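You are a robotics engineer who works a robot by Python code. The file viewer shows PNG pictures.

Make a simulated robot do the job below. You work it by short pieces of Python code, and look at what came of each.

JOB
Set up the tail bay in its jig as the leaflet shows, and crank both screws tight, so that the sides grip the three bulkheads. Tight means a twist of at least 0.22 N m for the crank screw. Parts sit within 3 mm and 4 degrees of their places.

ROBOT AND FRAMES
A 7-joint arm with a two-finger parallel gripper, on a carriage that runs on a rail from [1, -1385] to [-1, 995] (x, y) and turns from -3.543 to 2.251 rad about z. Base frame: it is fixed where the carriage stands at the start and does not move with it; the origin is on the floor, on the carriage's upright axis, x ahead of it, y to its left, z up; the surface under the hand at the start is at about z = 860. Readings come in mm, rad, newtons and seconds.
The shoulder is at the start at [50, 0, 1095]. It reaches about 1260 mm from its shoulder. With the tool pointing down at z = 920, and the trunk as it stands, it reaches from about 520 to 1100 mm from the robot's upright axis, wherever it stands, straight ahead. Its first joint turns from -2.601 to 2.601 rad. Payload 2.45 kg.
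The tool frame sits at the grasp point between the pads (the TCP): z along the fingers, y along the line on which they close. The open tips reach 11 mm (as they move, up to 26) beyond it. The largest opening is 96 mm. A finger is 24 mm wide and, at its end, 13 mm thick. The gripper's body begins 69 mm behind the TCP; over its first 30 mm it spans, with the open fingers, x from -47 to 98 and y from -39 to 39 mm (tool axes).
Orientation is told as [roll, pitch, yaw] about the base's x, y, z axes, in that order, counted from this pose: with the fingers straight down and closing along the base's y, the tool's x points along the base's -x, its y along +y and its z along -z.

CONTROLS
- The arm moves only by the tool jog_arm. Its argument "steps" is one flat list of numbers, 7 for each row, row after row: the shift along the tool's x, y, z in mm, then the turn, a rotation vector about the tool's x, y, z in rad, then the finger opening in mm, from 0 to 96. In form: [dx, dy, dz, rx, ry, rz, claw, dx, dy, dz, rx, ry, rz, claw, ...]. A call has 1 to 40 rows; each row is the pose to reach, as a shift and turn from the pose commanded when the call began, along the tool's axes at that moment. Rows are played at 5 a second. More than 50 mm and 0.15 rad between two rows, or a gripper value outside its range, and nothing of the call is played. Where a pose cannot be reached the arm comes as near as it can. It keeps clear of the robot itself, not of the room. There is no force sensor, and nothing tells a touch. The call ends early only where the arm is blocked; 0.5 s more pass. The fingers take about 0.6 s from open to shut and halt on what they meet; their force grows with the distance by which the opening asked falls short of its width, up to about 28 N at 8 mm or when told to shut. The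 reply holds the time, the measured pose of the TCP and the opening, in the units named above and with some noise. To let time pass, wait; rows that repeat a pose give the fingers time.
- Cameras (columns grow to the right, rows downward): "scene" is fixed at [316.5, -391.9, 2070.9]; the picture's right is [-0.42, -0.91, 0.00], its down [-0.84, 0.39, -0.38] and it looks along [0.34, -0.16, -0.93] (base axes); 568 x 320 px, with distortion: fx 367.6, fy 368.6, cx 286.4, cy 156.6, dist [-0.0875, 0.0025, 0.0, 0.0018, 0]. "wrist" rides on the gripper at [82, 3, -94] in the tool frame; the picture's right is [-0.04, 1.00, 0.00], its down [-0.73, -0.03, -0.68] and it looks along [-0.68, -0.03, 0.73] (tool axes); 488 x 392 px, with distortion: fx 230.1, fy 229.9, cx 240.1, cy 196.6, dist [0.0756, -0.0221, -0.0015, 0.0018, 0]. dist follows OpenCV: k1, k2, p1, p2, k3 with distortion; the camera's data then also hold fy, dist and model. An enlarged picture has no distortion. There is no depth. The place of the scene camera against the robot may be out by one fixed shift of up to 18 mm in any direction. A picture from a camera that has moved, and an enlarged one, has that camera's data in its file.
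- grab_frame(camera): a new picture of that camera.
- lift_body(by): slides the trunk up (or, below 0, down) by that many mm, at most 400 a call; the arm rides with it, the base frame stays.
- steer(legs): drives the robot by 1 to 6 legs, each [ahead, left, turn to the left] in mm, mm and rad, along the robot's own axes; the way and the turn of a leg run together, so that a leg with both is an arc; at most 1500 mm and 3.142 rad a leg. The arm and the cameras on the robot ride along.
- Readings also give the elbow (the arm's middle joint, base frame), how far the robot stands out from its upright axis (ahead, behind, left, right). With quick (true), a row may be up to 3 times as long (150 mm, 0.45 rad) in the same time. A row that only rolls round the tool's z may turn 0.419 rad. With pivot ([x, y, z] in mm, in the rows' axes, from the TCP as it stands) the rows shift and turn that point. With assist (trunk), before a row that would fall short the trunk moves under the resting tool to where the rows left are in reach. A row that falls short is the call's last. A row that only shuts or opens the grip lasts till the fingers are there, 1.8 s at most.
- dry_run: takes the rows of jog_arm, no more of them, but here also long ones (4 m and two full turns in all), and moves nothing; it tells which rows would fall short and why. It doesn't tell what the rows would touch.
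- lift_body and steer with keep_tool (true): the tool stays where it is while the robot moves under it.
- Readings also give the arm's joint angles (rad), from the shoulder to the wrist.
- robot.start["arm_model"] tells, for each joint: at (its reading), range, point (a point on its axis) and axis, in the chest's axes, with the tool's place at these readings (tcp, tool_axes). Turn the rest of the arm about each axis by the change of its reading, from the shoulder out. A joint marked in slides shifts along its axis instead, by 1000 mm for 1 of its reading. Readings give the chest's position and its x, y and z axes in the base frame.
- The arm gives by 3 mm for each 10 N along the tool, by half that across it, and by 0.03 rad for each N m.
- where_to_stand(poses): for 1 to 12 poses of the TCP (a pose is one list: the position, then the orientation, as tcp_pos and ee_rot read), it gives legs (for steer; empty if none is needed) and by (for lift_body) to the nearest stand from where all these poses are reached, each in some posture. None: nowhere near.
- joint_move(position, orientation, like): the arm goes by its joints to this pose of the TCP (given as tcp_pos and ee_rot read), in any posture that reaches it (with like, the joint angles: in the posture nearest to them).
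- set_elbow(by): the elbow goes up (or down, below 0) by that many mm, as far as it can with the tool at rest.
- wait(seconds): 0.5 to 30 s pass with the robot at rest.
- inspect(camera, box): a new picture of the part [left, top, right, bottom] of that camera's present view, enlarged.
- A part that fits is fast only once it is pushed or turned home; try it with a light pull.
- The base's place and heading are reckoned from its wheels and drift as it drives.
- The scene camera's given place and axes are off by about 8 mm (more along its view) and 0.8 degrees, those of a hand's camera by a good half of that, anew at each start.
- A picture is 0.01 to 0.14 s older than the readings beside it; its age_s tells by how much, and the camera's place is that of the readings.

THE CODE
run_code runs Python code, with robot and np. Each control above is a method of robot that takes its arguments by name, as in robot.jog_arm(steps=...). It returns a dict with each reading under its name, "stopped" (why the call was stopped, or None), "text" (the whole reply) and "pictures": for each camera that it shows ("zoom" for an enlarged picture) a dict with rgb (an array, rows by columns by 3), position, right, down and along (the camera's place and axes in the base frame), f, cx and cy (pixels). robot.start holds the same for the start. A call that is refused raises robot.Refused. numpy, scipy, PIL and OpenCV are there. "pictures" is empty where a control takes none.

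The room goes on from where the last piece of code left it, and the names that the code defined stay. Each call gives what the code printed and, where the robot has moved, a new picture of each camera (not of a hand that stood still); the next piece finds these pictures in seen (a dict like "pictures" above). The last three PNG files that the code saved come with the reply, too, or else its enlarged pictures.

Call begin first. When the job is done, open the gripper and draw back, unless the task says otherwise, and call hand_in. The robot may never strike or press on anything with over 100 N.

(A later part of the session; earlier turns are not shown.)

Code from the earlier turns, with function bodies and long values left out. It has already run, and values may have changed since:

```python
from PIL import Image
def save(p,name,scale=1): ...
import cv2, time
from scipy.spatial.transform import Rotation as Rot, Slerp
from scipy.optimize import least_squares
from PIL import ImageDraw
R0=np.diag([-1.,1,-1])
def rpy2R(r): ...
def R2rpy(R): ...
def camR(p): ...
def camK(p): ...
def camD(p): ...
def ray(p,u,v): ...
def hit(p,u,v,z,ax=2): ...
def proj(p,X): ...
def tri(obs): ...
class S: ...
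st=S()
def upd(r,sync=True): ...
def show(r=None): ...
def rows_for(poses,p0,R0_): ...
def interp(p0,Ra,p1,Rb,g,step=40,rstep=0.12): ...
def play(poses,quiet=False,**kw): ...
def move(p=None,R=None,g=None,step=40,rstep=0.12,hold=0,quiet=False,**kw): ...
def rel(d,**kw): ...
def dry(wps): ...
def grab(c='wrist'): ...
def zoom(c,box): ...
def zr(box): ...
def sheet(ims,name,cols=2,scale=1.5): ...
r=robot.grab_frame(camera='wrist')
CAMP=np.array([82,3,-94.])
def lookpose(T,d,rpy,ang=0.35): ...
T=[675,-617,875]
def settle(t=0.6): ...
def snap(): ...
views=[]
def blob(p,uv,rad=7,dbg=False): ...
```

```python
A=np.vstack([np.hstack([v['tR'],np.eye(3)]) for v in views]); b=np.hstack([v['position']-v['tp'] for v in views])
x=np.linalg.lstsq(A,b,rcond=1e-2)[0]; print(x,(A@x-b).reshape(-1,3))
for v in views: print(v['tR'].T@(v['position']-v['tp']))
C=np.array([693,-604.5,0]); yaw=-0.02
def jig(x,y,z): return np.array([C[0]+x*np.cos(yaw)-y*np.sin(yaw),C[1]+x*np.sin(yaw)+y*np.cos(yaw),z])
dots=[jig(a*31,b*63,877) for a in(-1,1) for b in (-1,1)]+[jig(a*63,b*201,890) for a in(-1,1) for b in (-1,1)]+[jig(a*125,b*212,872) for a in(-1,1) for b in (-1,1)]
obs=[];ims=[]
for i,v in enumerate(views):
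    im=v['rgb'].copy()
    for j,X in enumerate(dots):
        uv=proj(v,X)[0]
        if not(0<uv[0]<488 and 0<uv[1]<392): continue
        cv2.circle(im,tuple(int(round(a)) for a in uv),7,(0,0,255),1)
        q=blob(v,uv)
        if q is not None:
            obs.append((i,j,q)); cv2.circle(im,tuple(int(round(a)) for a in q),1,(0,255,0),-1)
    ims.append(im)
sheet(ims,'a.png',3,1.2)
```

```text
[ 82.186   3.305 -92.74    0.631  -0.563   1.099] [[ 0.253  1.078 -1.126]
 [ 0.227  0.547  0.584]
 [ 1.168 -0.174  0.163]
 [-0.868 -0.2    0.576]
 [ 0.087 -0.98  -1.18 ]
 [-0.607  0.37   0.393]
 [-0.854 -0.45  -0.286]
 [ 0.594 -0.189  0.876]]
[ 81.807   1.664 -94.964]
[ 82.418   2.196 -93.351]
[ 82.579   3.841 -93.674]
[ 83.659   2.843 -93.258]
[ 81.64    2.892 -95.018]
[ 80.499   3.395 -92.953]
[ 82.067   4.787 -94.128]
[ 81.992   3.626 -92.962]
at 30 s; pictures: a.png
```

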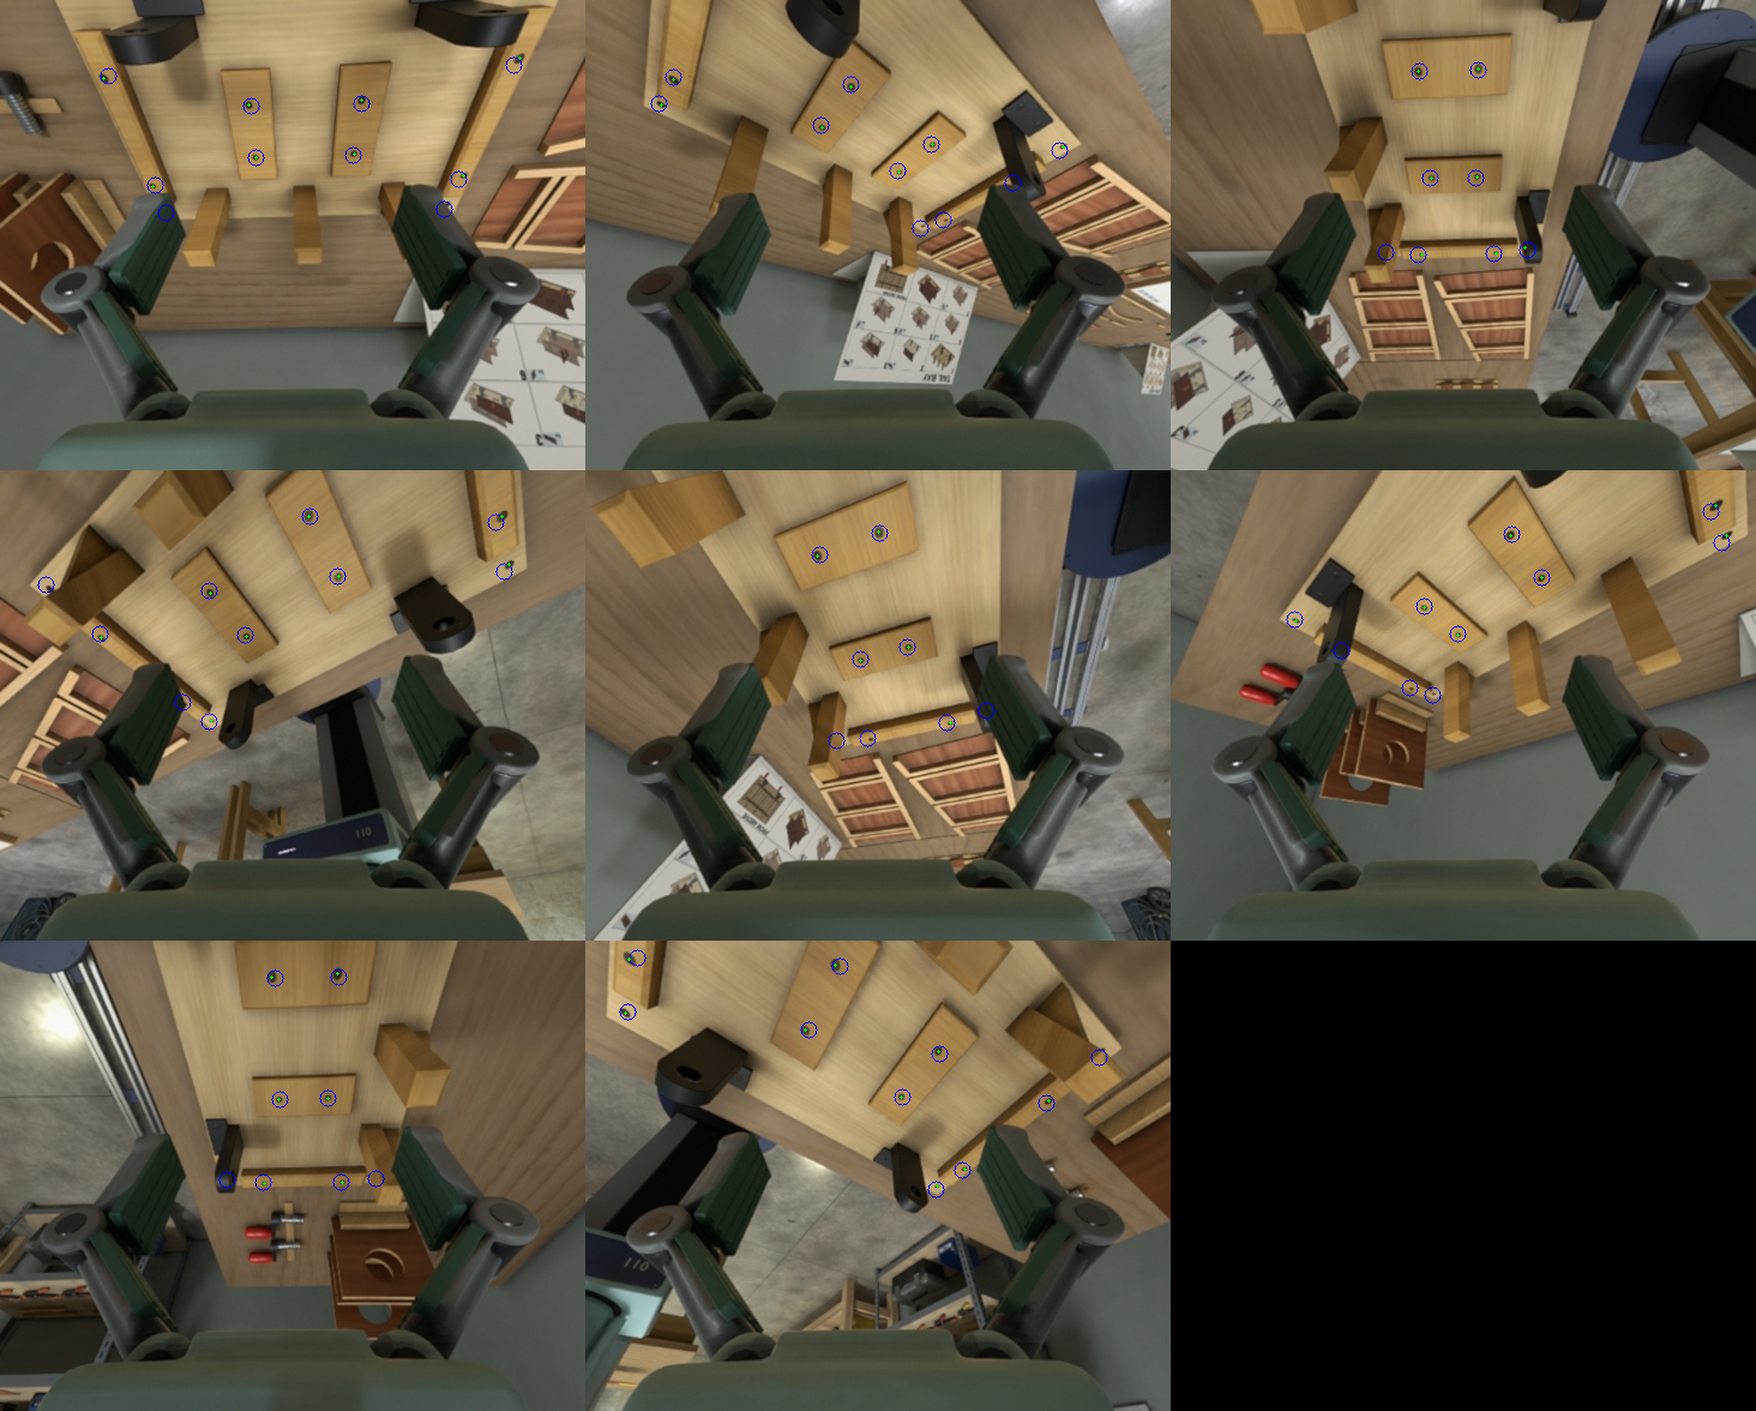

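```python
obs=[o for o in obs if not(o[0]==2 and o[1]==9)]
RC=Rot.from_matrix([v['tR'].T@camR(v) for v in views]).mean().as_matrix(); PC=np.array([82.1,3.15,-93.8])
def corr(p,x,mode='cam'):
    q=dict(p)
    if mode=='cam': Rc=camR(p); pc=np.array(p['position'])
    else: Rc=p['tR']@RC; pc=p['tp']+p['tR']@PC
    q['position']=pc+Rc@x[:3]; Rn=Rc@Rot.from_rotvec(x[3:6]).as_matrix()
    q['right'],q['down'],q['along']=Rn.T
    return q
for mode in('tcp','cam'):
    def res(x):
        P=x[6:].reshape(-1,3); cs=[corr(v,x,mode) for v in views]
        return np.hstack([proj(cs[i],P[j])[0]-q for i,j,q in obs]+[(P-np.array(dots)).ravel()*0.002])
    sol=least_squares(res,np.r_[np.zeros(6),np.ravel(dots)],loss='soft_l1',f_scale=0.4,x_scale=np.r_[1,1,1,.003,.003,.003,np.ones(36)])
    e=sol.fun[:2*len(obs)]
    print(mode,sol.x[:3],sol.x[3:6]*1000,'rms',np.sqrt((e**2).mean()),np.median(abs(e))); print(sol.x[6:].reshape(-1,3))
    J=sol.jac; print(np.sqrt(np.diag(np.linalg.inv(J.T@J)))[:9]*0.3)
HE=sol.x[:6].copy(); DOTS=sol.x[6:].reshape(-1,3).copy()
```

```text
tcp [ 3.267  5.716 -7.096] [-8.333 -5.936 -1.848] rms 0.4532739627792934 0.26967613223006026
[[ 659.226 -666.     890.792]
 [ 659.751 -540.278  890.347]
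 [ 721.871 -666.334  890.889]
 [ 722.32  -540.691  890.405]
 [ 627.428 -805.267  903.74 ]
 [ 629.345 -399.439  901.36 ]
 [ 752.786 -805.365  902.716]
 [ 753.823 -400.895  902.135]
 [ 563.206 -817.96   878.744]
 [ 566.26  -387.483  879.504]
 [ 818.247 -817.218  876.477]
 [ 822.077 -388.483  873.682]]
[1.608 2.946 6.521 0.002 0.008 0.007 0.644 0.99  1.058]
cam [ -2.511   5.6   -10.715] [ -9.428  15.15  -13.88 ] rms 0.4598553157812813 0.20291183747407615
[[ 661.067 -668.006  887.913]
 [ 658.975 -540.115  887.652]
 [ 724.701 -666.863  888.049]
 [ 722.623 -538.912  887.65 ]
 [ 631.476 -811.522  899.979]
 [ 624.595 -397.106  898.545]
 [ 759.111 -807.967  899.953]
 [ 751.346 -396.3    899.571]
 [ 568.425 -823.794  877.062]
 [ 560.464 -386.552  874.993]
 [ 820.19  -817.577  878.703]
 [ 818.858 -382.178  872.412]]
[1.766 3.116 7.266 0.002 0.008 0.007 0.725 1.077 0.8  ]
at 30 s; pictures: none, as the robot has not moved
```

```python
move([680,-600,1120],[0,0,0])
def Rtool(zdir,xhint):
    z=np.array(zdir,float); z/=np.linalg.norm(z); x=np.array(xhint,float); x=x-z*(x@z); x/=np.linalg.norm(x); return np.array([x,np.cross(z,x),z]).T
T=[693,-604,880]
cands=[Rtool([0,-1,-0.8],[0,0,-1]),Rtool([0,-1,-1],[-1,0,0]),Rtool([0.2,-1,-0.5],[0,0,1]),Rtool([0,1,-0.8],[0,0,-1]),Rtool([0,1,-1],[-1,0,0]),Rtool([0.2,1,-0.5],[0,0,1]),Rtool([0.6,0.5,-0.7],[0,0,-1]),Rtool([0.6,-0.5,-0.7],[0,0,-1])]
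for R in cands:
    p,R=lookpose(T,400,R2rpy(R),0.45); print(p,R2rpy(R),'cam',p+R@CAMP); dry([(p,R)])
```

```text
t 34.5 p [682.2, -601.3, 1118.8] rot [0.002, 0.002, -0.005] w 95.8 q [0.3, 1.918, 0.124, 0.122, 0.003, -1.922, -0.304] stop None err [ 2.2 -1.3 -1.2] [ 0.002  0.002 -0.005]
[ 690.    -338.686  974.451] [ 0.    -0.896 -1.571] cam [ 693.    -214.059  969.142]
every row is in reach
[ 601.014 -417.904 1070.338] [-0.785  0.     0.   ] cam [ 519.014 -349.315 1134.685]
every row is in reach
[ 657.012 -408.763 1079.772] [-0.     1.115  1.768] cam [ 644.597 -361.986 1194.78 ]
every row is in reach
[ 696.    -869.314  974.451] [ 0.    -0.896  1.571] cam [ 693.    -993.941  969.142]
would fall short: row 1 (row 1: joint 6 at its end (1 is at the shoulder); short by 51.0 mm and 0.297 rad; no clear posture reaches the last pose from here; it does with the tool turned by [0.0, -0.157, -0.209] rad about the base axes; with assist the robot looks for a place from which the rows are in reach)
[ 601.014 -794.338 1066.096] [0.785 0.    0.   ] cam [ 519.014 -858.685 1134.685]
would fall short: row 1 (row 1: joint 6 at its end (1 is at the shoulder); short by 119.0 mm and 0.419 rad; no clear posture reaches the last pose from here; it does with the tool turned by [0.0, -0.192, -0.192] rad about the base axes; with assist the robot looks for a place from which the rows are in reach)
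[ 651.128 -798.061 1079.772] [ 0.     1.115 -1.768] cam [ 644.597 -846.014 1194.78 ]
would fall short: row 1 (row 1: joint 6 at its end (1 is at the shoulder); short by 179.0 mm and 1.763 rad; no clear posture reaches the last pose from here; it does with the tool turned by [-0.017, -0.105, -0.227] rad about the base axes; with assist the robot looks for a place from which the rows are in reach)
[ 495.482 -772.504  989.154] [ 0.    -0.84   0.695] cam [ 397.742 -850.048  990.828]
every row is in reach
[ 491.64  -440.106  989.154] [-0.    -0.84  -0.695] cam [ 397.742 -357.952  990.828]
would fall short: row 1 (row 1: joint 3, 4 at its end (1 is at the shoulder); short by 125.0 mm and 0.471 rad; the last pose is in reach with the trunk moved by -300.0 mm; with assist the robot looks for a place from which the rows are in reach)
at 34 s; pictures: scene, wrist
```

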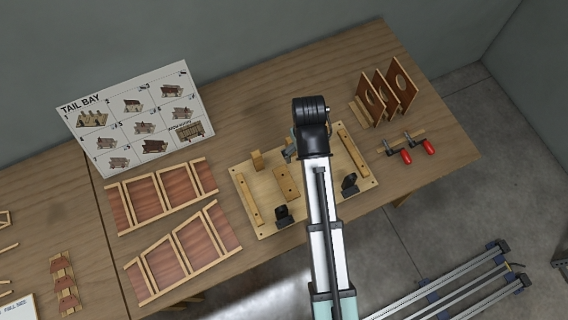

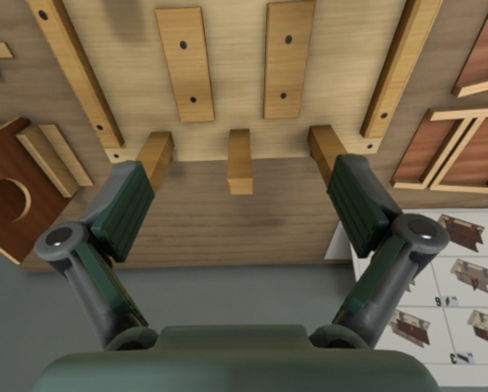

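```python
def rx(a): return Rot.from_rotvec([a,0,0]).as_matrix()
def ry(a): return Rot.from_rotvec([0,a,0]).as_matrix()
def rz(a): return Rot.from_rotvec([0,0,a]).as_matrix()
def chest(r=None):
    r=r or st.r
    return np.array(r['chest position'],float),np.array(r['chest axes'],float)
def ik(p,R,ch=None,head=None):
    if ch is None: ch=chest()[0]
    if head is None: head=st.r['robot x, y, heading'][2]
    H=rz(head); W=H.T@(np.array(p,float)-216.6*R[:,2]-np.array(ch,float))-[50,0,0]
    L=np.linalg.norm(W); q1=-np.arctan2(W[1],W[0]); q2=np.arcsin(W[2]/L)+np.pi/2
    M=(rz(-q1)@ry(-q2)).T@H.T@R@R0.T
    a,b,c=Rot.from_matrix(M).as_euler('ZYZ')
    wr=lambda t:(t+np.pi)%(2*np.pi)-np.pi
    return np.array([q1,q2,L,-a,-b,-c]),np.array([q1,q2,L,wr(-a+np.pi),b,wr(-c+np.pi)])
print(ik(st.p,st.R),st.q)
def okq(q): return abs(q[0])<2.55 and 0.67<q[1]<2.4 and 465<q[2]<1048 and abs(q[3])<2.85 and abs(q[4])<2.0 and abs(q[5])<2.99
views.append(snap())
for k,dz in ((1,0),(0,40),(1,30),(2,0),(1,0)):
    p,R=lookpose(T,400,R2rpy(cands[k]),0.45); p[2]+=dz
    if k==1 and dz==30: p[0]+=60
    print(ik(p,R)[0])
    r=move(p,R)
    if r['stopped']: break
    views.append(snap())
move([640,-620,1120],[0,0,0])
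p,R=lookpose(T,400,R2rpy(cands[6]),0.45); p[2]+=50
move(p,R); views.append(snap())
sheet(views[8:],'a.png',3,1)
```

```text
(array([  0.304,   1.918, 705.86 ,   0.001,  -1.921,  -0.301]), array([  0.304,   1.918, 705.86 ,  -3.14 ,   1.921,   2.84 ])) [ 0.3    1.918  0.124  0.122  0.003 -1.922 -0.304]
[ -0.246   1.793 582.083  -0.811  -1.898   0.011]
t 37.0 p [602.2, -418.3, 1070.1] rot [-0.788, -0.004, 0.002] w 95.8 q [-0.25, 1.792, 0.061, 0.059, -0.813, -1.894, 0.01] stop None err [ 1.2 -0.4 -0.2] [-0.003 -0.004  0.002]
[ -0.35    1.651 682.928  -0.884  -1.891   1.729]
t 40.9 p [692.6, -339.0, 1014.2] rot [-0.001, -0.896, -1.574] w 95.8 q [-0.351, 1.649, 0.113, 0.112, -0.883, -1.89, 1.731] stop None err [ 2.6 -0.3 -0.3] [ 0.     0.001 -0.004]
[ -0.223   1.818 645.873  -0.817  -1.899  -0.025]
t 45.0 p [663.9, -420.0, 1100.1] rot [-0.788, -0.001, -0.001] w 95.8 q [-0.223, 1.817, 0.094, 0.093, -0.819, -1.894, -0.028] stop None err [ 2.9 -2.1 -0.2] [-0.003 -0.001 -0.001]
[ -0.314   1.704 603.055  -1.128  -1.731  -1.641]
t 49.0 p [658.8, -409.5, 1080.0] rot [0.012, 1.116, 1.775] w 95.8 q [-0.316, 1.703, 0.073, 0.072, -1.129, -1.731, -1.646] stop None err [ 1.8 -0.7  0.2] [-0.002  0.005 -0.004]
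[ -0.246   1.793 582.083  -0.811  -1.898   0.011]
t 53.1 p [601.9, -418.4, 1070.2] rot [-0.788, -0.002, 0.0] w 95.8 q [-0.248, 1.792, 0.061, 0.061, -0.813, -1.894, 0.009] stop None err [ 0.9 -0.5 -0.1] [-0.003 -0.002 -0.   ]
t 56.1 p [641.4, -620.3, 1118.1] rot [-0.001, -0.003, 0.002] w 95.8 q [0.347, 1.936, 0.108, 0.106, 0.0, -1.93, -0.358] stop None err [ 1.4 -0.3 -1.9] [-0.001 -0.003  0.002]
t 58.5 p [498.5, -775.7, 1038.6] rot [-0.007, -0.846, 0.698] w 95.8 q [0.97, 1.721, 0.061, 0.061, 0.859, -1.742, -1.525] stop None err [ 3.  -3.2 -0.6] [ 0.    -0.008 -0.002]
at 59 s; pictures: scene, wrist, a.png
```

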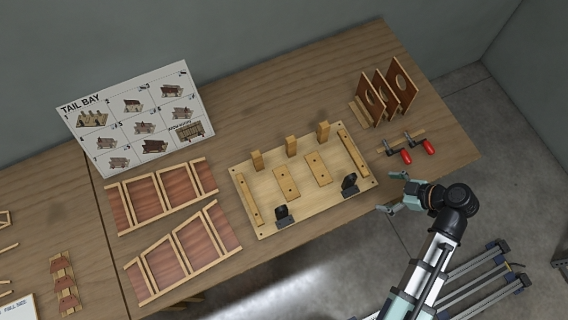

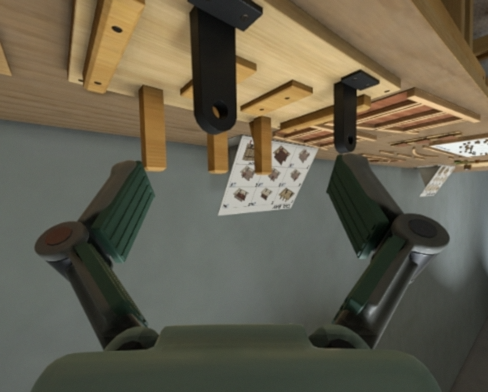

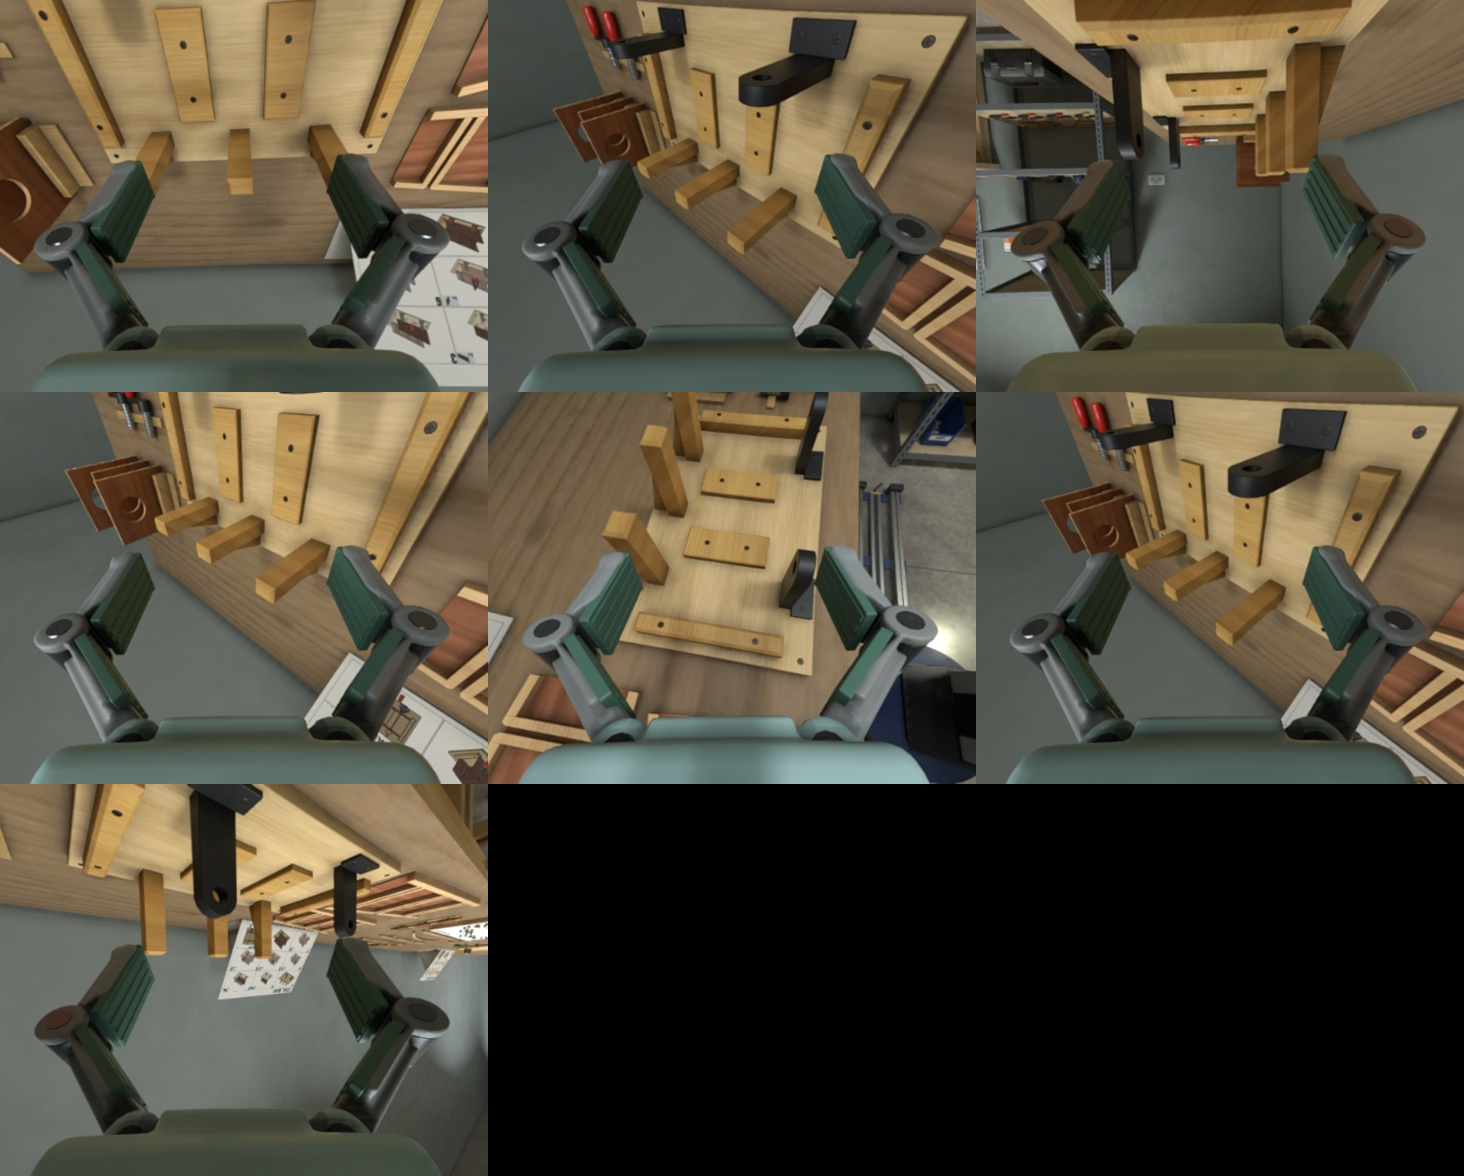

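```python
def jdots(m):
    cx,cy,yw,a1,b1,z1,a2,b2,z2,a3,b3,z3=m
    L=np.array([[a*A,b*B,Z] for A,B,Z in((a1,b1,z1),(a2,b2,z2),(a3,b3,z3)) for a in(-1,1) for b in(-1,1)])
    return L@rz(yw).T+[cx,cy,0]
man={9:{10:None},}
def collect(vs,P,x,mode,rad=6):
    obs=[];ims=[]
    for i,v in enumerate(vs):
        im=v['rgb'].copy(); c=corr(v,x,mode)
        for j,X in enumerate(P):
            uv=proj(c,X)[0]
            if not(0<uv[0]<488 and 0<uv[1]<392): continue
            cv2.circle(im,tuple(int(round(a)) for a in uv),7,(0,0,255),1)
            q=blob(v,uv,rad)
            if q is not None and v['rgb'][int(uv[1])-8:int(uv[1])+9,int(uv[0])-8:int(uv[0])+9,0].mean()>95:
                obs.append((i,j,q)); cv2.circle(im,tuple(int(round(a)) for a in q),1,(0,255,0),-1)
        ims.append(im)
    return obs,ims
m0=np.array([692,-603.5,0,31.5,63,885,63,203,897,127,215,876.])
def fit(obs,mode,x0,m0,sp=0.7,sr=0.002):
    n=len(views)
    def res(x):
        P=jdots(x[6:18]); e=x[18:].reshape(-1,6)
        cs=[corr(v,x[:6]+e[i],mode) for i,v in enumerate(views)]
        pr=[proj(c,P) for c in cs]
        return np.hstack([(pr[i][j]-q)/0.2 for i,j,q in obs]+[(e/[sp,sp,sp,sr,sr,sr]).ravel(),x[:6]/[5,5,5,.01,.01,.01]])
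    sc=np.r_[1,1,1,.003,.003,.003]
    sol=least_squares(res,np.r_[x0,m0,np.zeros(6*n)],loss='soft_l1',f_scale=2,x_scale=np.r_[sc,1,1,.003,np.ones(9),np.tile(sc,n)])
    e=sol.fun[:2*len(obs)]*0.2; J=sol.jac
    print(mode,sol.cost,sol.x[:3],sol.x[3:6]*1000,'rms',np.sqrt((e**2).mean()),np.median(abs(e)),'\n',sol.x[6:18],'\n sd',np.sqrt(np.diag(np.linalg.inv(J.T@J)))[:12], '\n pose sd',sol.x[18:].reshape(-1,6).std(0))
    return sol
x=np.array([0,4,-5,-0.008,0,0]);m=m0
for it in range(2):
    obs,ims=collect(views,jdots(m),x,'tcp',6 if it==0 else 4)
    sol=fit(obs,'tcp',x,m); x=sol.x[:6]; m=sol.x[6:18]
solc=fit(obs,'cam',x,m)
print(sol.x[18:].reshape(-1,6)*[1,1,1,1000,1000,1000]); print(solc.x[18:].reshape(-1,6)*[1,1,1,1000,1000,1000])
sheet(ims[8:],'a.png',3,1.2)
```

```text
tcp 18.004272918358495 [1.427 2.033 4.147] [-4.353  0.382 -3.649] rms 0.056073722263969436 0.033719003852297647 
 [ 690.49  -603.793    0.      30.296   60.726  889.562   60.706  196.317  900.776  121.315  207.406  878.433] 
 sd [0.373 1.014 2.106 0.001 0.001 0.001 0.276 0.271 0.002 0.19  0.381 0.51 ] 
 pose sd [0.438 0.19  0.442 0.001 0.001 0.001]
tcp 19.78856904747039 [1.414 1.995 4.289] [-4.272  0.452 -3.618] rms 0.06038056602789682 0.03704933093366769 
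 [ 690.494 -603.781    0.      30.287   60.701  889.541   60.675  196.224  900.761  121.31   207.332  878.385] 
 sd [0.37  1.002 2.095 0.001 0.001 0.001 0.274 0.269 0.002 0.188 0.377 0.501] 
 pose sd [0.444 0.191 0.442 0.001 0.001 0.001]
cam 23.92536757044734 [0.983 1.08  6.473] [-4.312  1.621 -4.075] rms 0.0624470645321177 0.034094392901947046 
 [ 690.831 -604.075    0.002   30.124   60.36   888.992   60.328  195.1    900.161  120.586  206.145  877.941] 
 sd [0.369 1.023 2.144 0.001 0.001 0.001 0.272 0.267 0.002 0.192 0.384 0.514] 
 pose sd [0.468 0.507 0.338 0.001 0.001 0.001]
[[-0.139  0.052 -0.142 -0.208 -1.571  0.42 ]
 [-0.403 -0.166 -0.51   0.427 -1.951  0.305]
 [ 0.407  0.238 -0.416 -1.049  0.609  0.982]
 [-1.018 -0.383 -0.233  0.186 -1.015 -1.545]
 [ 0.249  0.277  0.233 -0.735  0.678  0.342]
 [ 0.14  -0.017  1.152 -1.     1.276 -0.178]
 [ 0.265 -0.106  0.138  0.307  0.722  0.209]
 [ 0.292  0.032  0.768 -0.181  0.457  0.508]
 [ 0.614  0.146 -0.224 -0.109  1.884 -0.494]
 [ 0.002 -0.043 -0.229  0.463 -0.103 -0.067]
 [-0.693 -0.295 -0.177  1.387 -1.455 -1.119]
 [ 0.024 -0.029 -0.146  0.107  0.223 -0.196]
 [-0.096 -0.057 -0.148  0.204 -0.354 -0.338]
 [-0.367  0.321  0.493 -0.068 -0.928 -0.116]
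 [ 0.583  0.066 -0.154  0.106  1.456  1.069]]
[[ 1.062 -0.829  0.752  0.947  0.692  0.79 ]
 [ 0.155  0.225 -0.484 -0.797  0.242  0.118]
 [ 0.005  0.311 -0.345 -1.102  0.882 -0.971]
 [-0.722 -0.024 -0.207  0.306 -2.421  0.576]
 [ 0.344 -0.188  0.379  0.331  1.01   0.135]
 [-0.125 -0.319 -0.013 -0.217 -0.895 -0.635]
 [-0.461 -0.386  0.434  1.258 -0.418 -1.524]
 [ 0.323  0.464 -0.038 -0.821  0.352 -0.82 ]
 [-0.148  0.252 -0.319  0.134 -0.279 -0.674]
 [ 0.046  0.535  0.273 -0.445  0.019  0.993]
 [ 0.29  -0.399 -0.241  1.671  0.532  0.048]
 [ 0.122 -0.069  0.376 -0.689  1.164  0.434]
 [ 0.194 -0.169 -0.165  0.06   0.468  1.077]
 [-0.114 -0.451 -0.109  1.747 -0.509  0.17 ]
 [-0.997  1.333 -0.098 -2.766 -1.073  0.052]]
at 59 s; pictures: a.png
```

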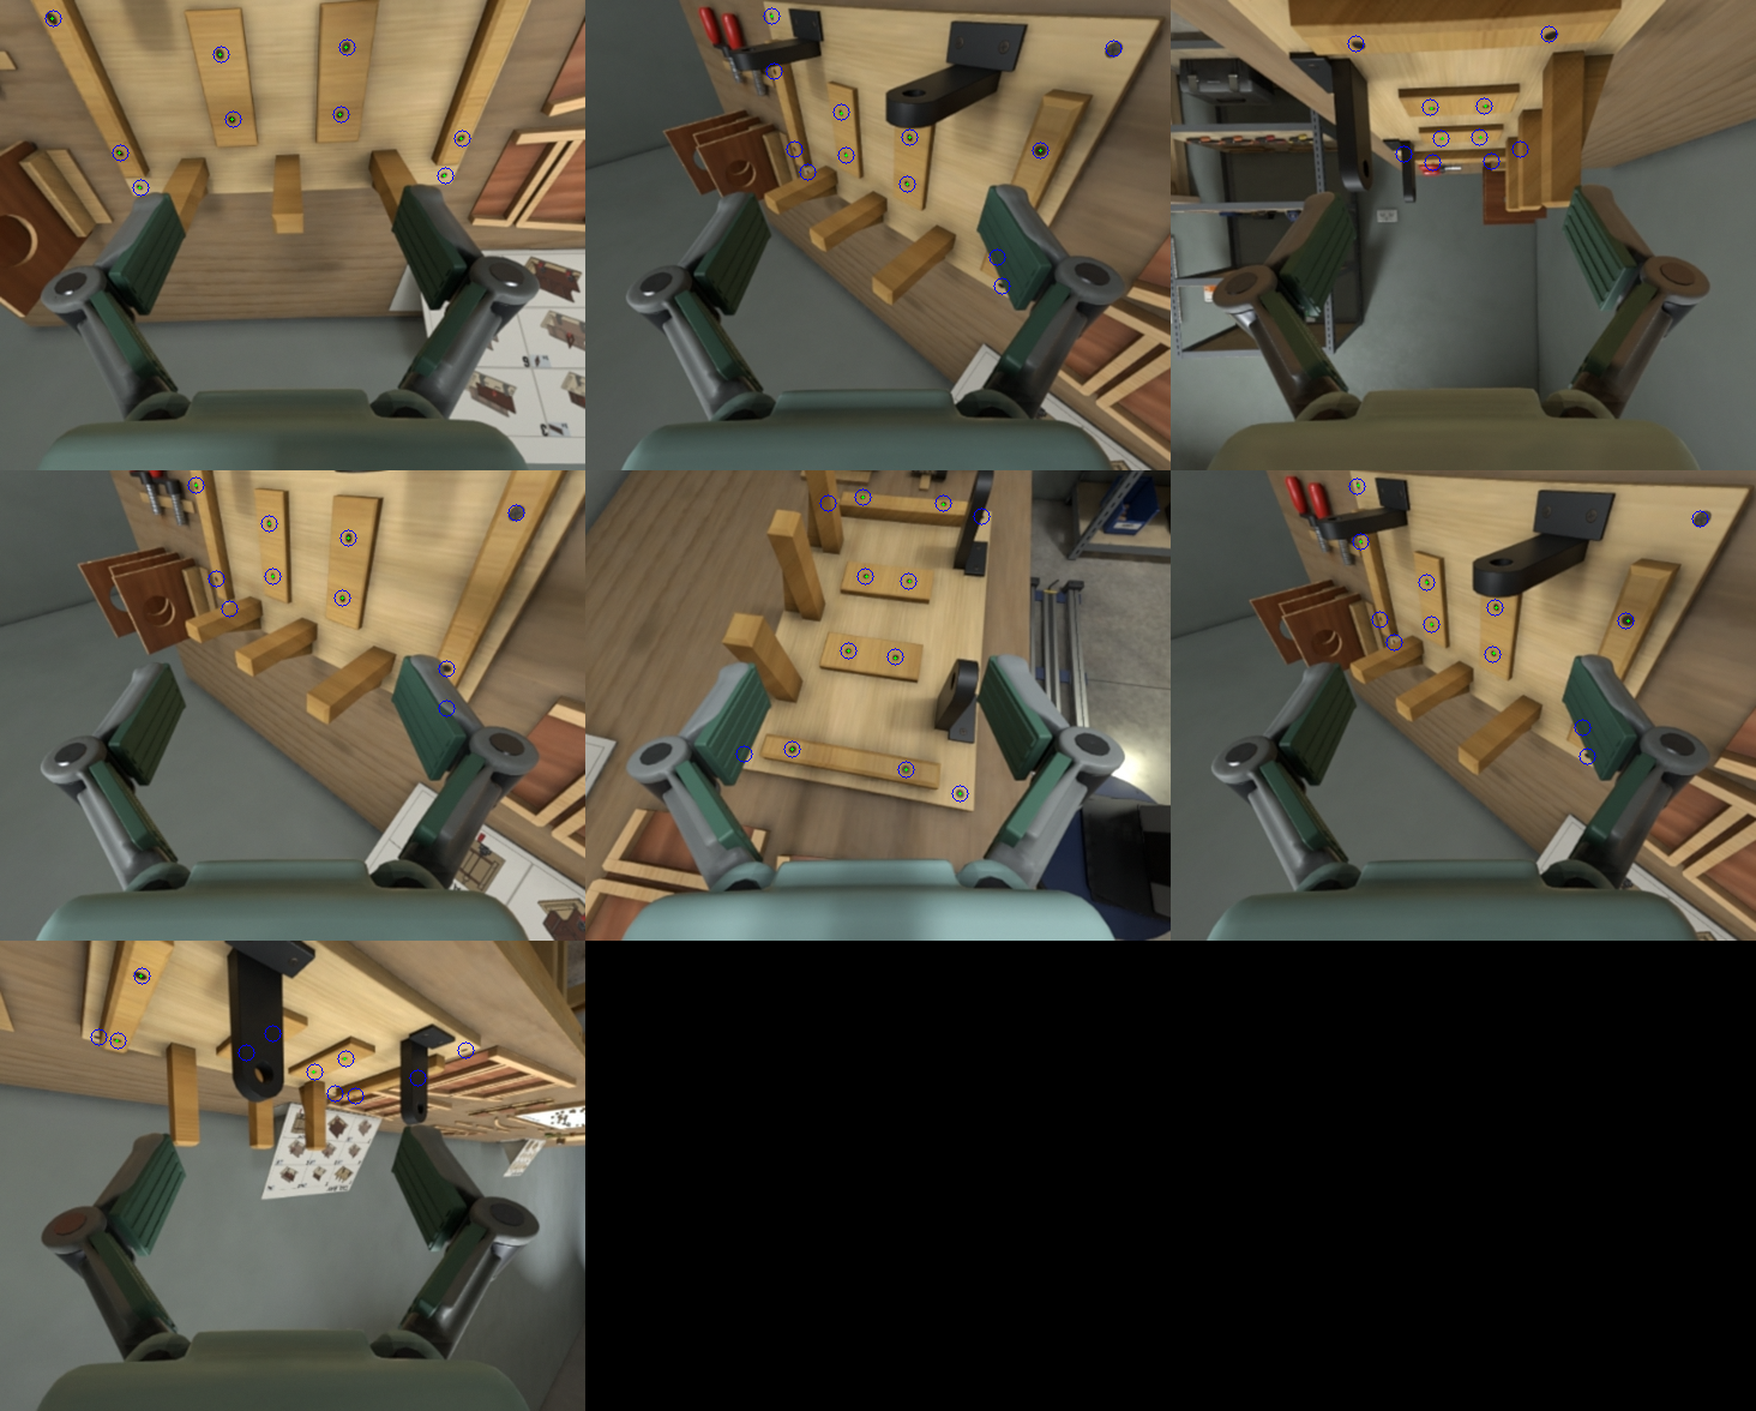

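```python
zl=zoom('wrist',[85,150,185,270]); zr_=zoom('wrist',[300,145,400,265])
def grid(p,name,scale=2,step=50,box=None):
    im=Image.fromarray(p['rgb'] if isinstance(p,dict) else p)
    x0=y0=0
    if box is not None: im=im.crop(box); x0,y0=box[:2]
    W,H=im.size
    im=im.resize((int(W*scale),int(H*scale)),Image.BICUBIC); d=ImageDraw.Draw(im)
    for u in range((x0+step-1)//step*step,x0+W,step):
        X=(u-x0+.5)*scale; d.line([(X,0),(X,8)],fill=(255,255,0)); d.text((X+2,8),str(u),fill=(255,255,0))
        for v in range((y0+step-1)//step*step,y0+H,step):
            Y=(v-y0+.5)*scale; d.line([(X-3,Y),(X+3,Y)],fill=(0,255,255)); d.line([(X,Y-3),(X,Y+3)],fill=(0,255,255))
    for v in range((y0+step-1)//step*step,y0+H,step):
        Y=(v-y0+.5)*scale; d.line([(0,Y),(8,Y)],fill=(255,255,0)); d.text((10,Y-5),str(v),fill=(255,255,0))
    if name: im.save(name)
    return np.array(im)
def bright(p,g=0.6):
    return (255*(p['rgb']/255.)**g).astype(np.uint8)
grid(bright(zl),'a.png',2.5); grid(bright(zr_),'b.png',2.5)
```

```text
at 59 s; pictures: a.png, b.png
```

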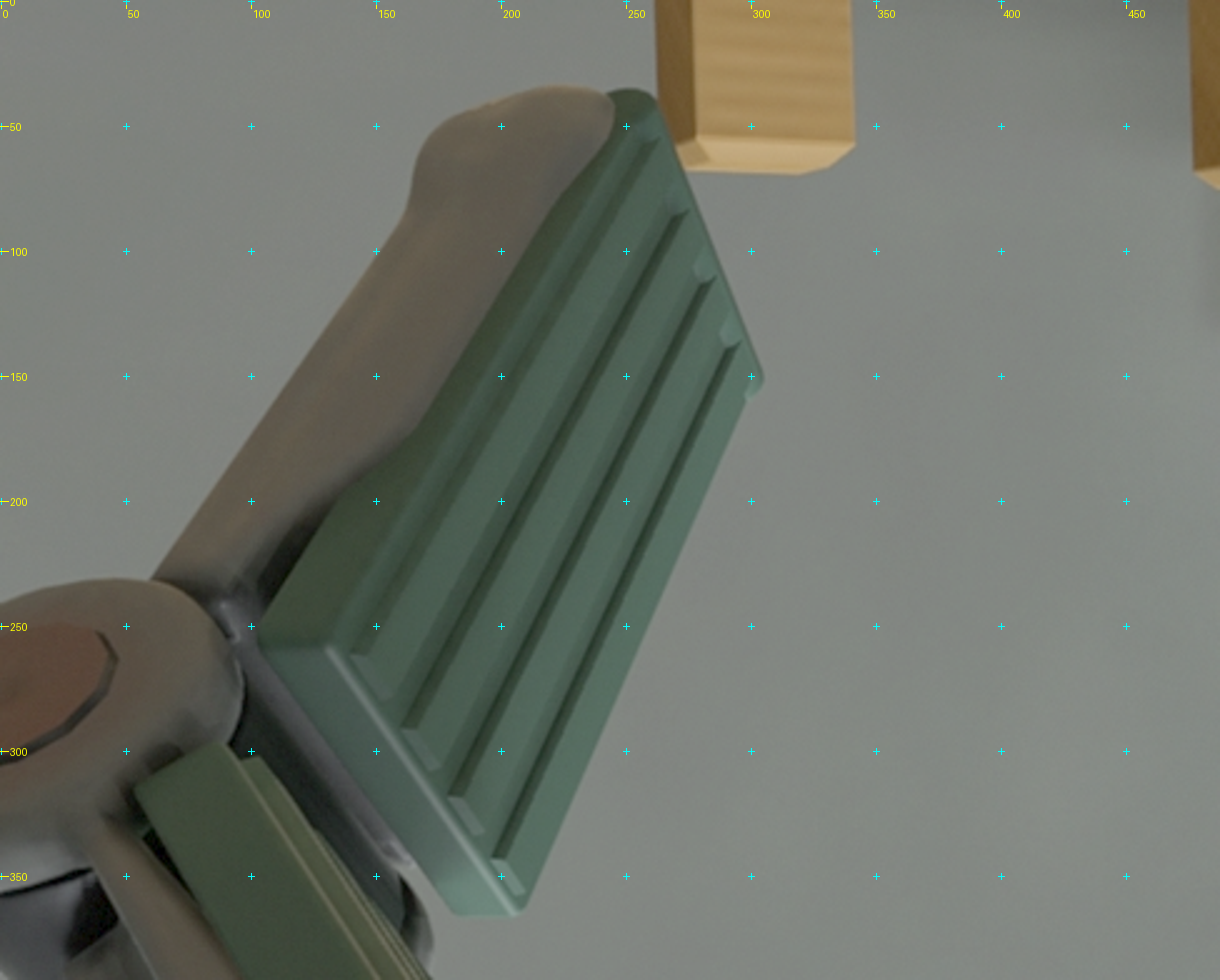

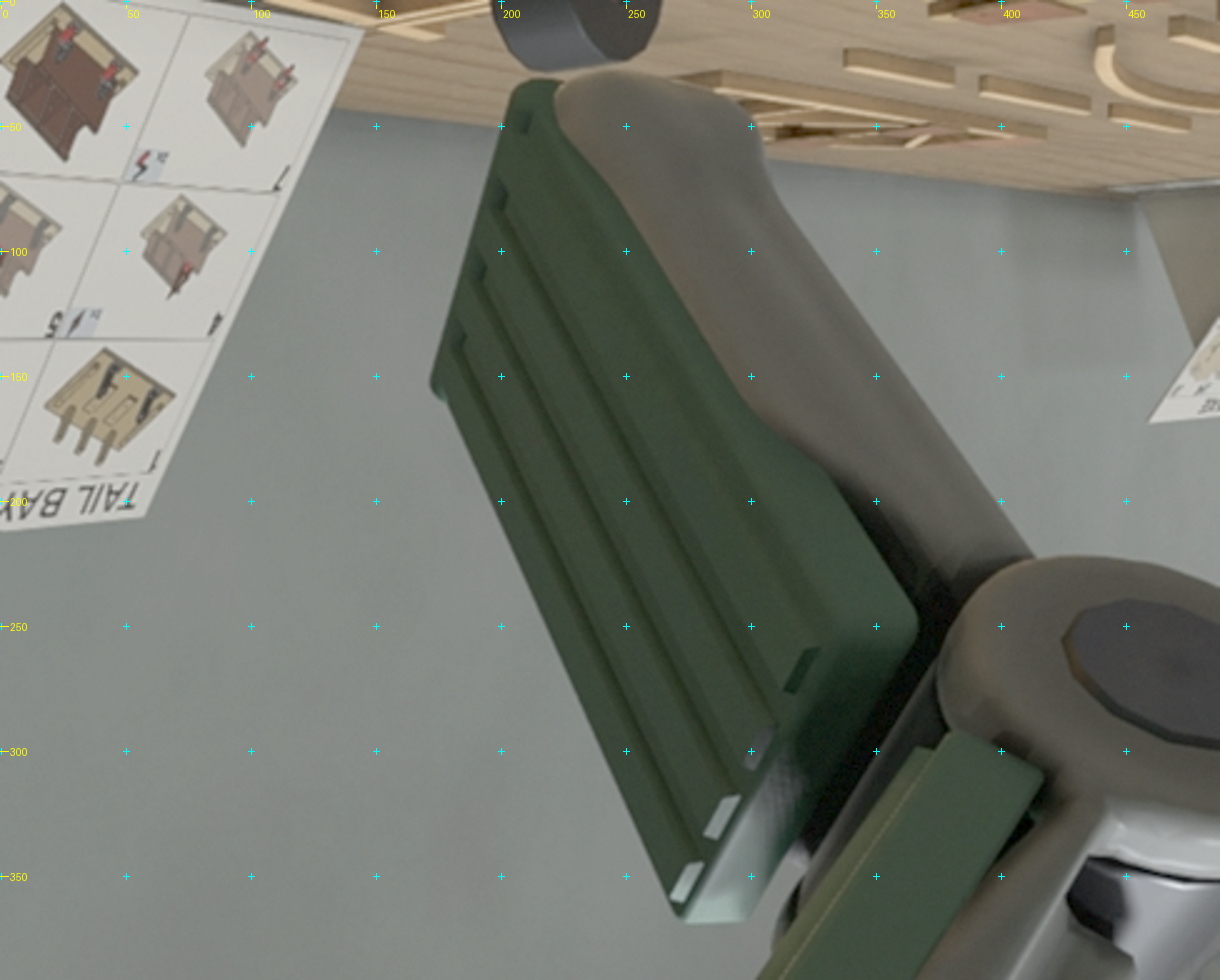

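```python
def nray(p,u,v):
    n=cv2.undistortPoints(np.array([[[u,v]]],float),camK(p),camD(p))[0,0]; return np.array([n[0],n[1],1.])
RCn=RC@Rot.from_rotvec(x[3:6]).as_matrix()
print('cam pos fit',PC+RC@x[:3], 'with scale fix', PC+RC@np.array([1.2,1,8.5]))
for a,b in (((261,39),(205,35)),((306,151),(171,153)),((131,258),(330,255)),((209,367),(271,369))):
    d1=RCn@nray(zl,*a); d2=RCn@nray(zr_,*b)
    t=np.linalg.lstsq(np.array([-d1,d2]).T,[0,95.8,0],rcond=None)[0]
    print(d1*t[0],d2*t[1],(d1*t[0]+d2*t[1])/2)
```

```text
cam pos fit [ 77.671   4.387 -92.006] with scale fix [ 75.552   4.09  -88.238]
[-64.243 -51.635  96.156] [-64.179  44.165  96.199] [-64.211  -3.735  96.177]
[-87.822 -51.591  96.408] [-87.895  44.209  96.341] [-87.859  -3.691  96.375]
[-63.008 -51.839  52.564] [-63.079  43.961  52.479] [-63.044  -3.939  52.522]
[-84.957 -51.458  52.421] [-84.938  44.342  52.452] [-84.947  -3.558  52.437]
at 59 s; pictures: none, as the robot has not moved
```

```python
def fit2(obs,mode,x0,m0,sp=0.7,sr=0.002):
    n=len(views)
    def res(x):
        P=jdots(x[6:18]); e=x[18:].reshape(-1,6)
        cs=[corr(v,x[:6]+e[i],mode) for i,v in enumerate(views)]
        pr=[proj(c,P) for c in cs]
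        return np.hstack([(pr[i][j]-q)/0.1 for i,j,q in obs]+[(e/[sp,sp,sp,sr,sr,sr]).ravel(),(PC+RC@x[:3]-[75.5,3.75,-86.5])/[0.7,0.2,1.0]])
    sc=np.r_[1,1,1,.003,.003,.003]
    sol=least_squares(res,np.r_[x0,m0,np.zeros(6*n)],loss='soft_l1',f_scale=2,x_scale=np.r_[sc,1,1,.003,np.ones(9),np.tile(sc,n)])
    e=sol.fun[:2*len(obs)]*0.1; J=sol.jac
    print(mode,sol.cost,sol.x[:3],PC+RC@sol.x[:3],sol.x[3:6]*1000,'rms',np.sqrt((e**2).mean()),np.median(abs(e)),'\n',sol.x[6:18],'\n sd',np.sqrt(np.diag(np.linalg.inv(J.T@J)))[:12], '\n pose sd',sol.x[18:].reshape(-1,6).std(0))
    return sol
sol=fit2(obs,'tcp',x,m); solc=fit2(obs,'cam',x,m)
```

```text
tcp 45.864796564667785 [ 1.028 -0.077  9.061] [ 75.969   3.936 -87.095] [-4.374  1.662 -4.32 ] rms 0.05664386649508751 0.03055702309656283 
 [ 690.443 -603.922    0.001   29.874   59.862  889.186   59.833  193.519  900.251  119.63   204.478  878.194] 
 sd [0.185 0.469 0.851 0.001 0.001 0.001 0.253 0.245 0.001 0.082 0.162 0.422] 
 pose sd [0.51  0.292 0.552 0.001 0.001 0.001]
cam 47.11401290292075 [ 0.911 -0.236  9.476] [ 75.808   3.813 -86.682] [-4.422  1.904 -4.256] rms 0.05681819989605069 0.030646223082975155 
 [ 690.733 -604.124    0.002   29.862   59.827  888.795   59.795  193.396  899.85   119.544  204.35   877.833] 
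 sd [0.169 0.453 0.812 0.001 0.001 0.001 0.249 0.243 0.001 0.079 0.155 0.426] 
 pose sd [0.596 0.528 0.425 0.001 0.001 0.001]
at 59 s; pictures: none, as the robot has not moved
```

```python
HE=np.array([1.0,-0.1,8.7,-0.0044,0.0017,-0.0043])
def C(p):
    Rc=camR(p); pc=np.array(p['position'],float)
    if 'tp' in p:
        pc=(pc+p['tp']+p['tR']@PC)/2; Rc=Rot.from_matrix([Rc,p['tR']@RC]).mean().as_matrix()
    q=dict(p); q['position']=pc+Rc@HE[:3]; q['right'],q['down'],q['along']=(Rc@Rot.from_rotvec(HE[3:]).as_matrix()).T
    return q
def wz(box):
    z=zoom('wrist',box); z['tp']=st.p.copy(); z['tR']=st.R.copy(); return C(z)
JM=np.array([690.55,-604.0,0.001,30,60,889.1,60,194,900.1,120,205,878.1])
def J(x,y,z): return rz(JM[2])@np.array([x,y,0.])+[JM[0],JM[1],z]
def toJ(P): 
    P=np.array(P,float); return (P-[JM[0],JM[1],0])@rz(JM[2])
def boxe(x0,x1,y0,y1,z0,z1,f=J):
    c=[f(x,y,z) for x in(x0,x1) for y in(y0,y1) for z in(z0,z1)]
    return [(c[i],c[j]) for i in range(8) for j in range(i+1,8) if bin(i^j).count('1')==1]
def circ(c,r,ax=0,n=24):
    e=np.eye(3); a,b=e[(ax+1)%3],e[(ax+2)%3]; P=[np.array(c)+r*(np.cos(t)*a+np.sin(t)*b) for t in np.linspace(0,2*np.pi,n+1)]
    return list(zip(P[:-1],P[1:]))
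def overlay(p,edges,name=None,scale=3,col=(0,255,255),g=0.8,box=None):
    im=cv2.resize(bright(p,g),None,fx=scale,fy=scale,interpolation=cv2.INTER_CUBIC)
    for a,b in edges:
        P=np.linspace(a,b,8); Xc=(P-p['position'])@camR(p)
        if (Xc[:,2]<20).any() or (abs(Xc[:,:2]/Xc[:,2:])>1.5).any(): continue
        uv=(proj(p,P)+.5)*scale-.5
        cv2.polylines(im,[np.round(uv*16).astype(np.int32)],False,col,1,cv2.LINE_AA,4)
    if box is not None: im=im[int(box[1]*scale):int(box[3]*scale),int(box[0]*scale):int(box[2]*scale)]
    if name: Image.fromarray(im).save(name)
    return im
def jigedges(HZ=968,PZ=988):
    E=boxe(-135,135,-220,220,860,878)
    for s in(-1,1):
        E+=boxe(-62,62,s*60-25,s*60+25,878,888)+boxe(-95,95,s*181,s*207,878,900)
        E+=boxe(-104,-88,s*120-20,s*120+20,878,HZ)+circ(J(-104,s*120,HZ),8)+circ(J(-88,s*120,HZ),8)
    for y in(-120,0,120): E+=boxe(78,102,y-15,y+15,878,PZ)
    return E
def vc(i): return corr(views[i],sol.x[:6]+sol.x[18:].reshape(-1,6)[i],'tcp')
overlay(vc(14),jigedges(),'a.png',4,box=(50,0,420,200)); overlay(vc(9),jigedges(),'b.png',3.5,box=(100,0,488,280)); overlay(vc(12),jigedges(),'c.png',4,box=(90,0,380,300));
```

```text
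at 59 s; pictures: a.png, b.png, c.png
```

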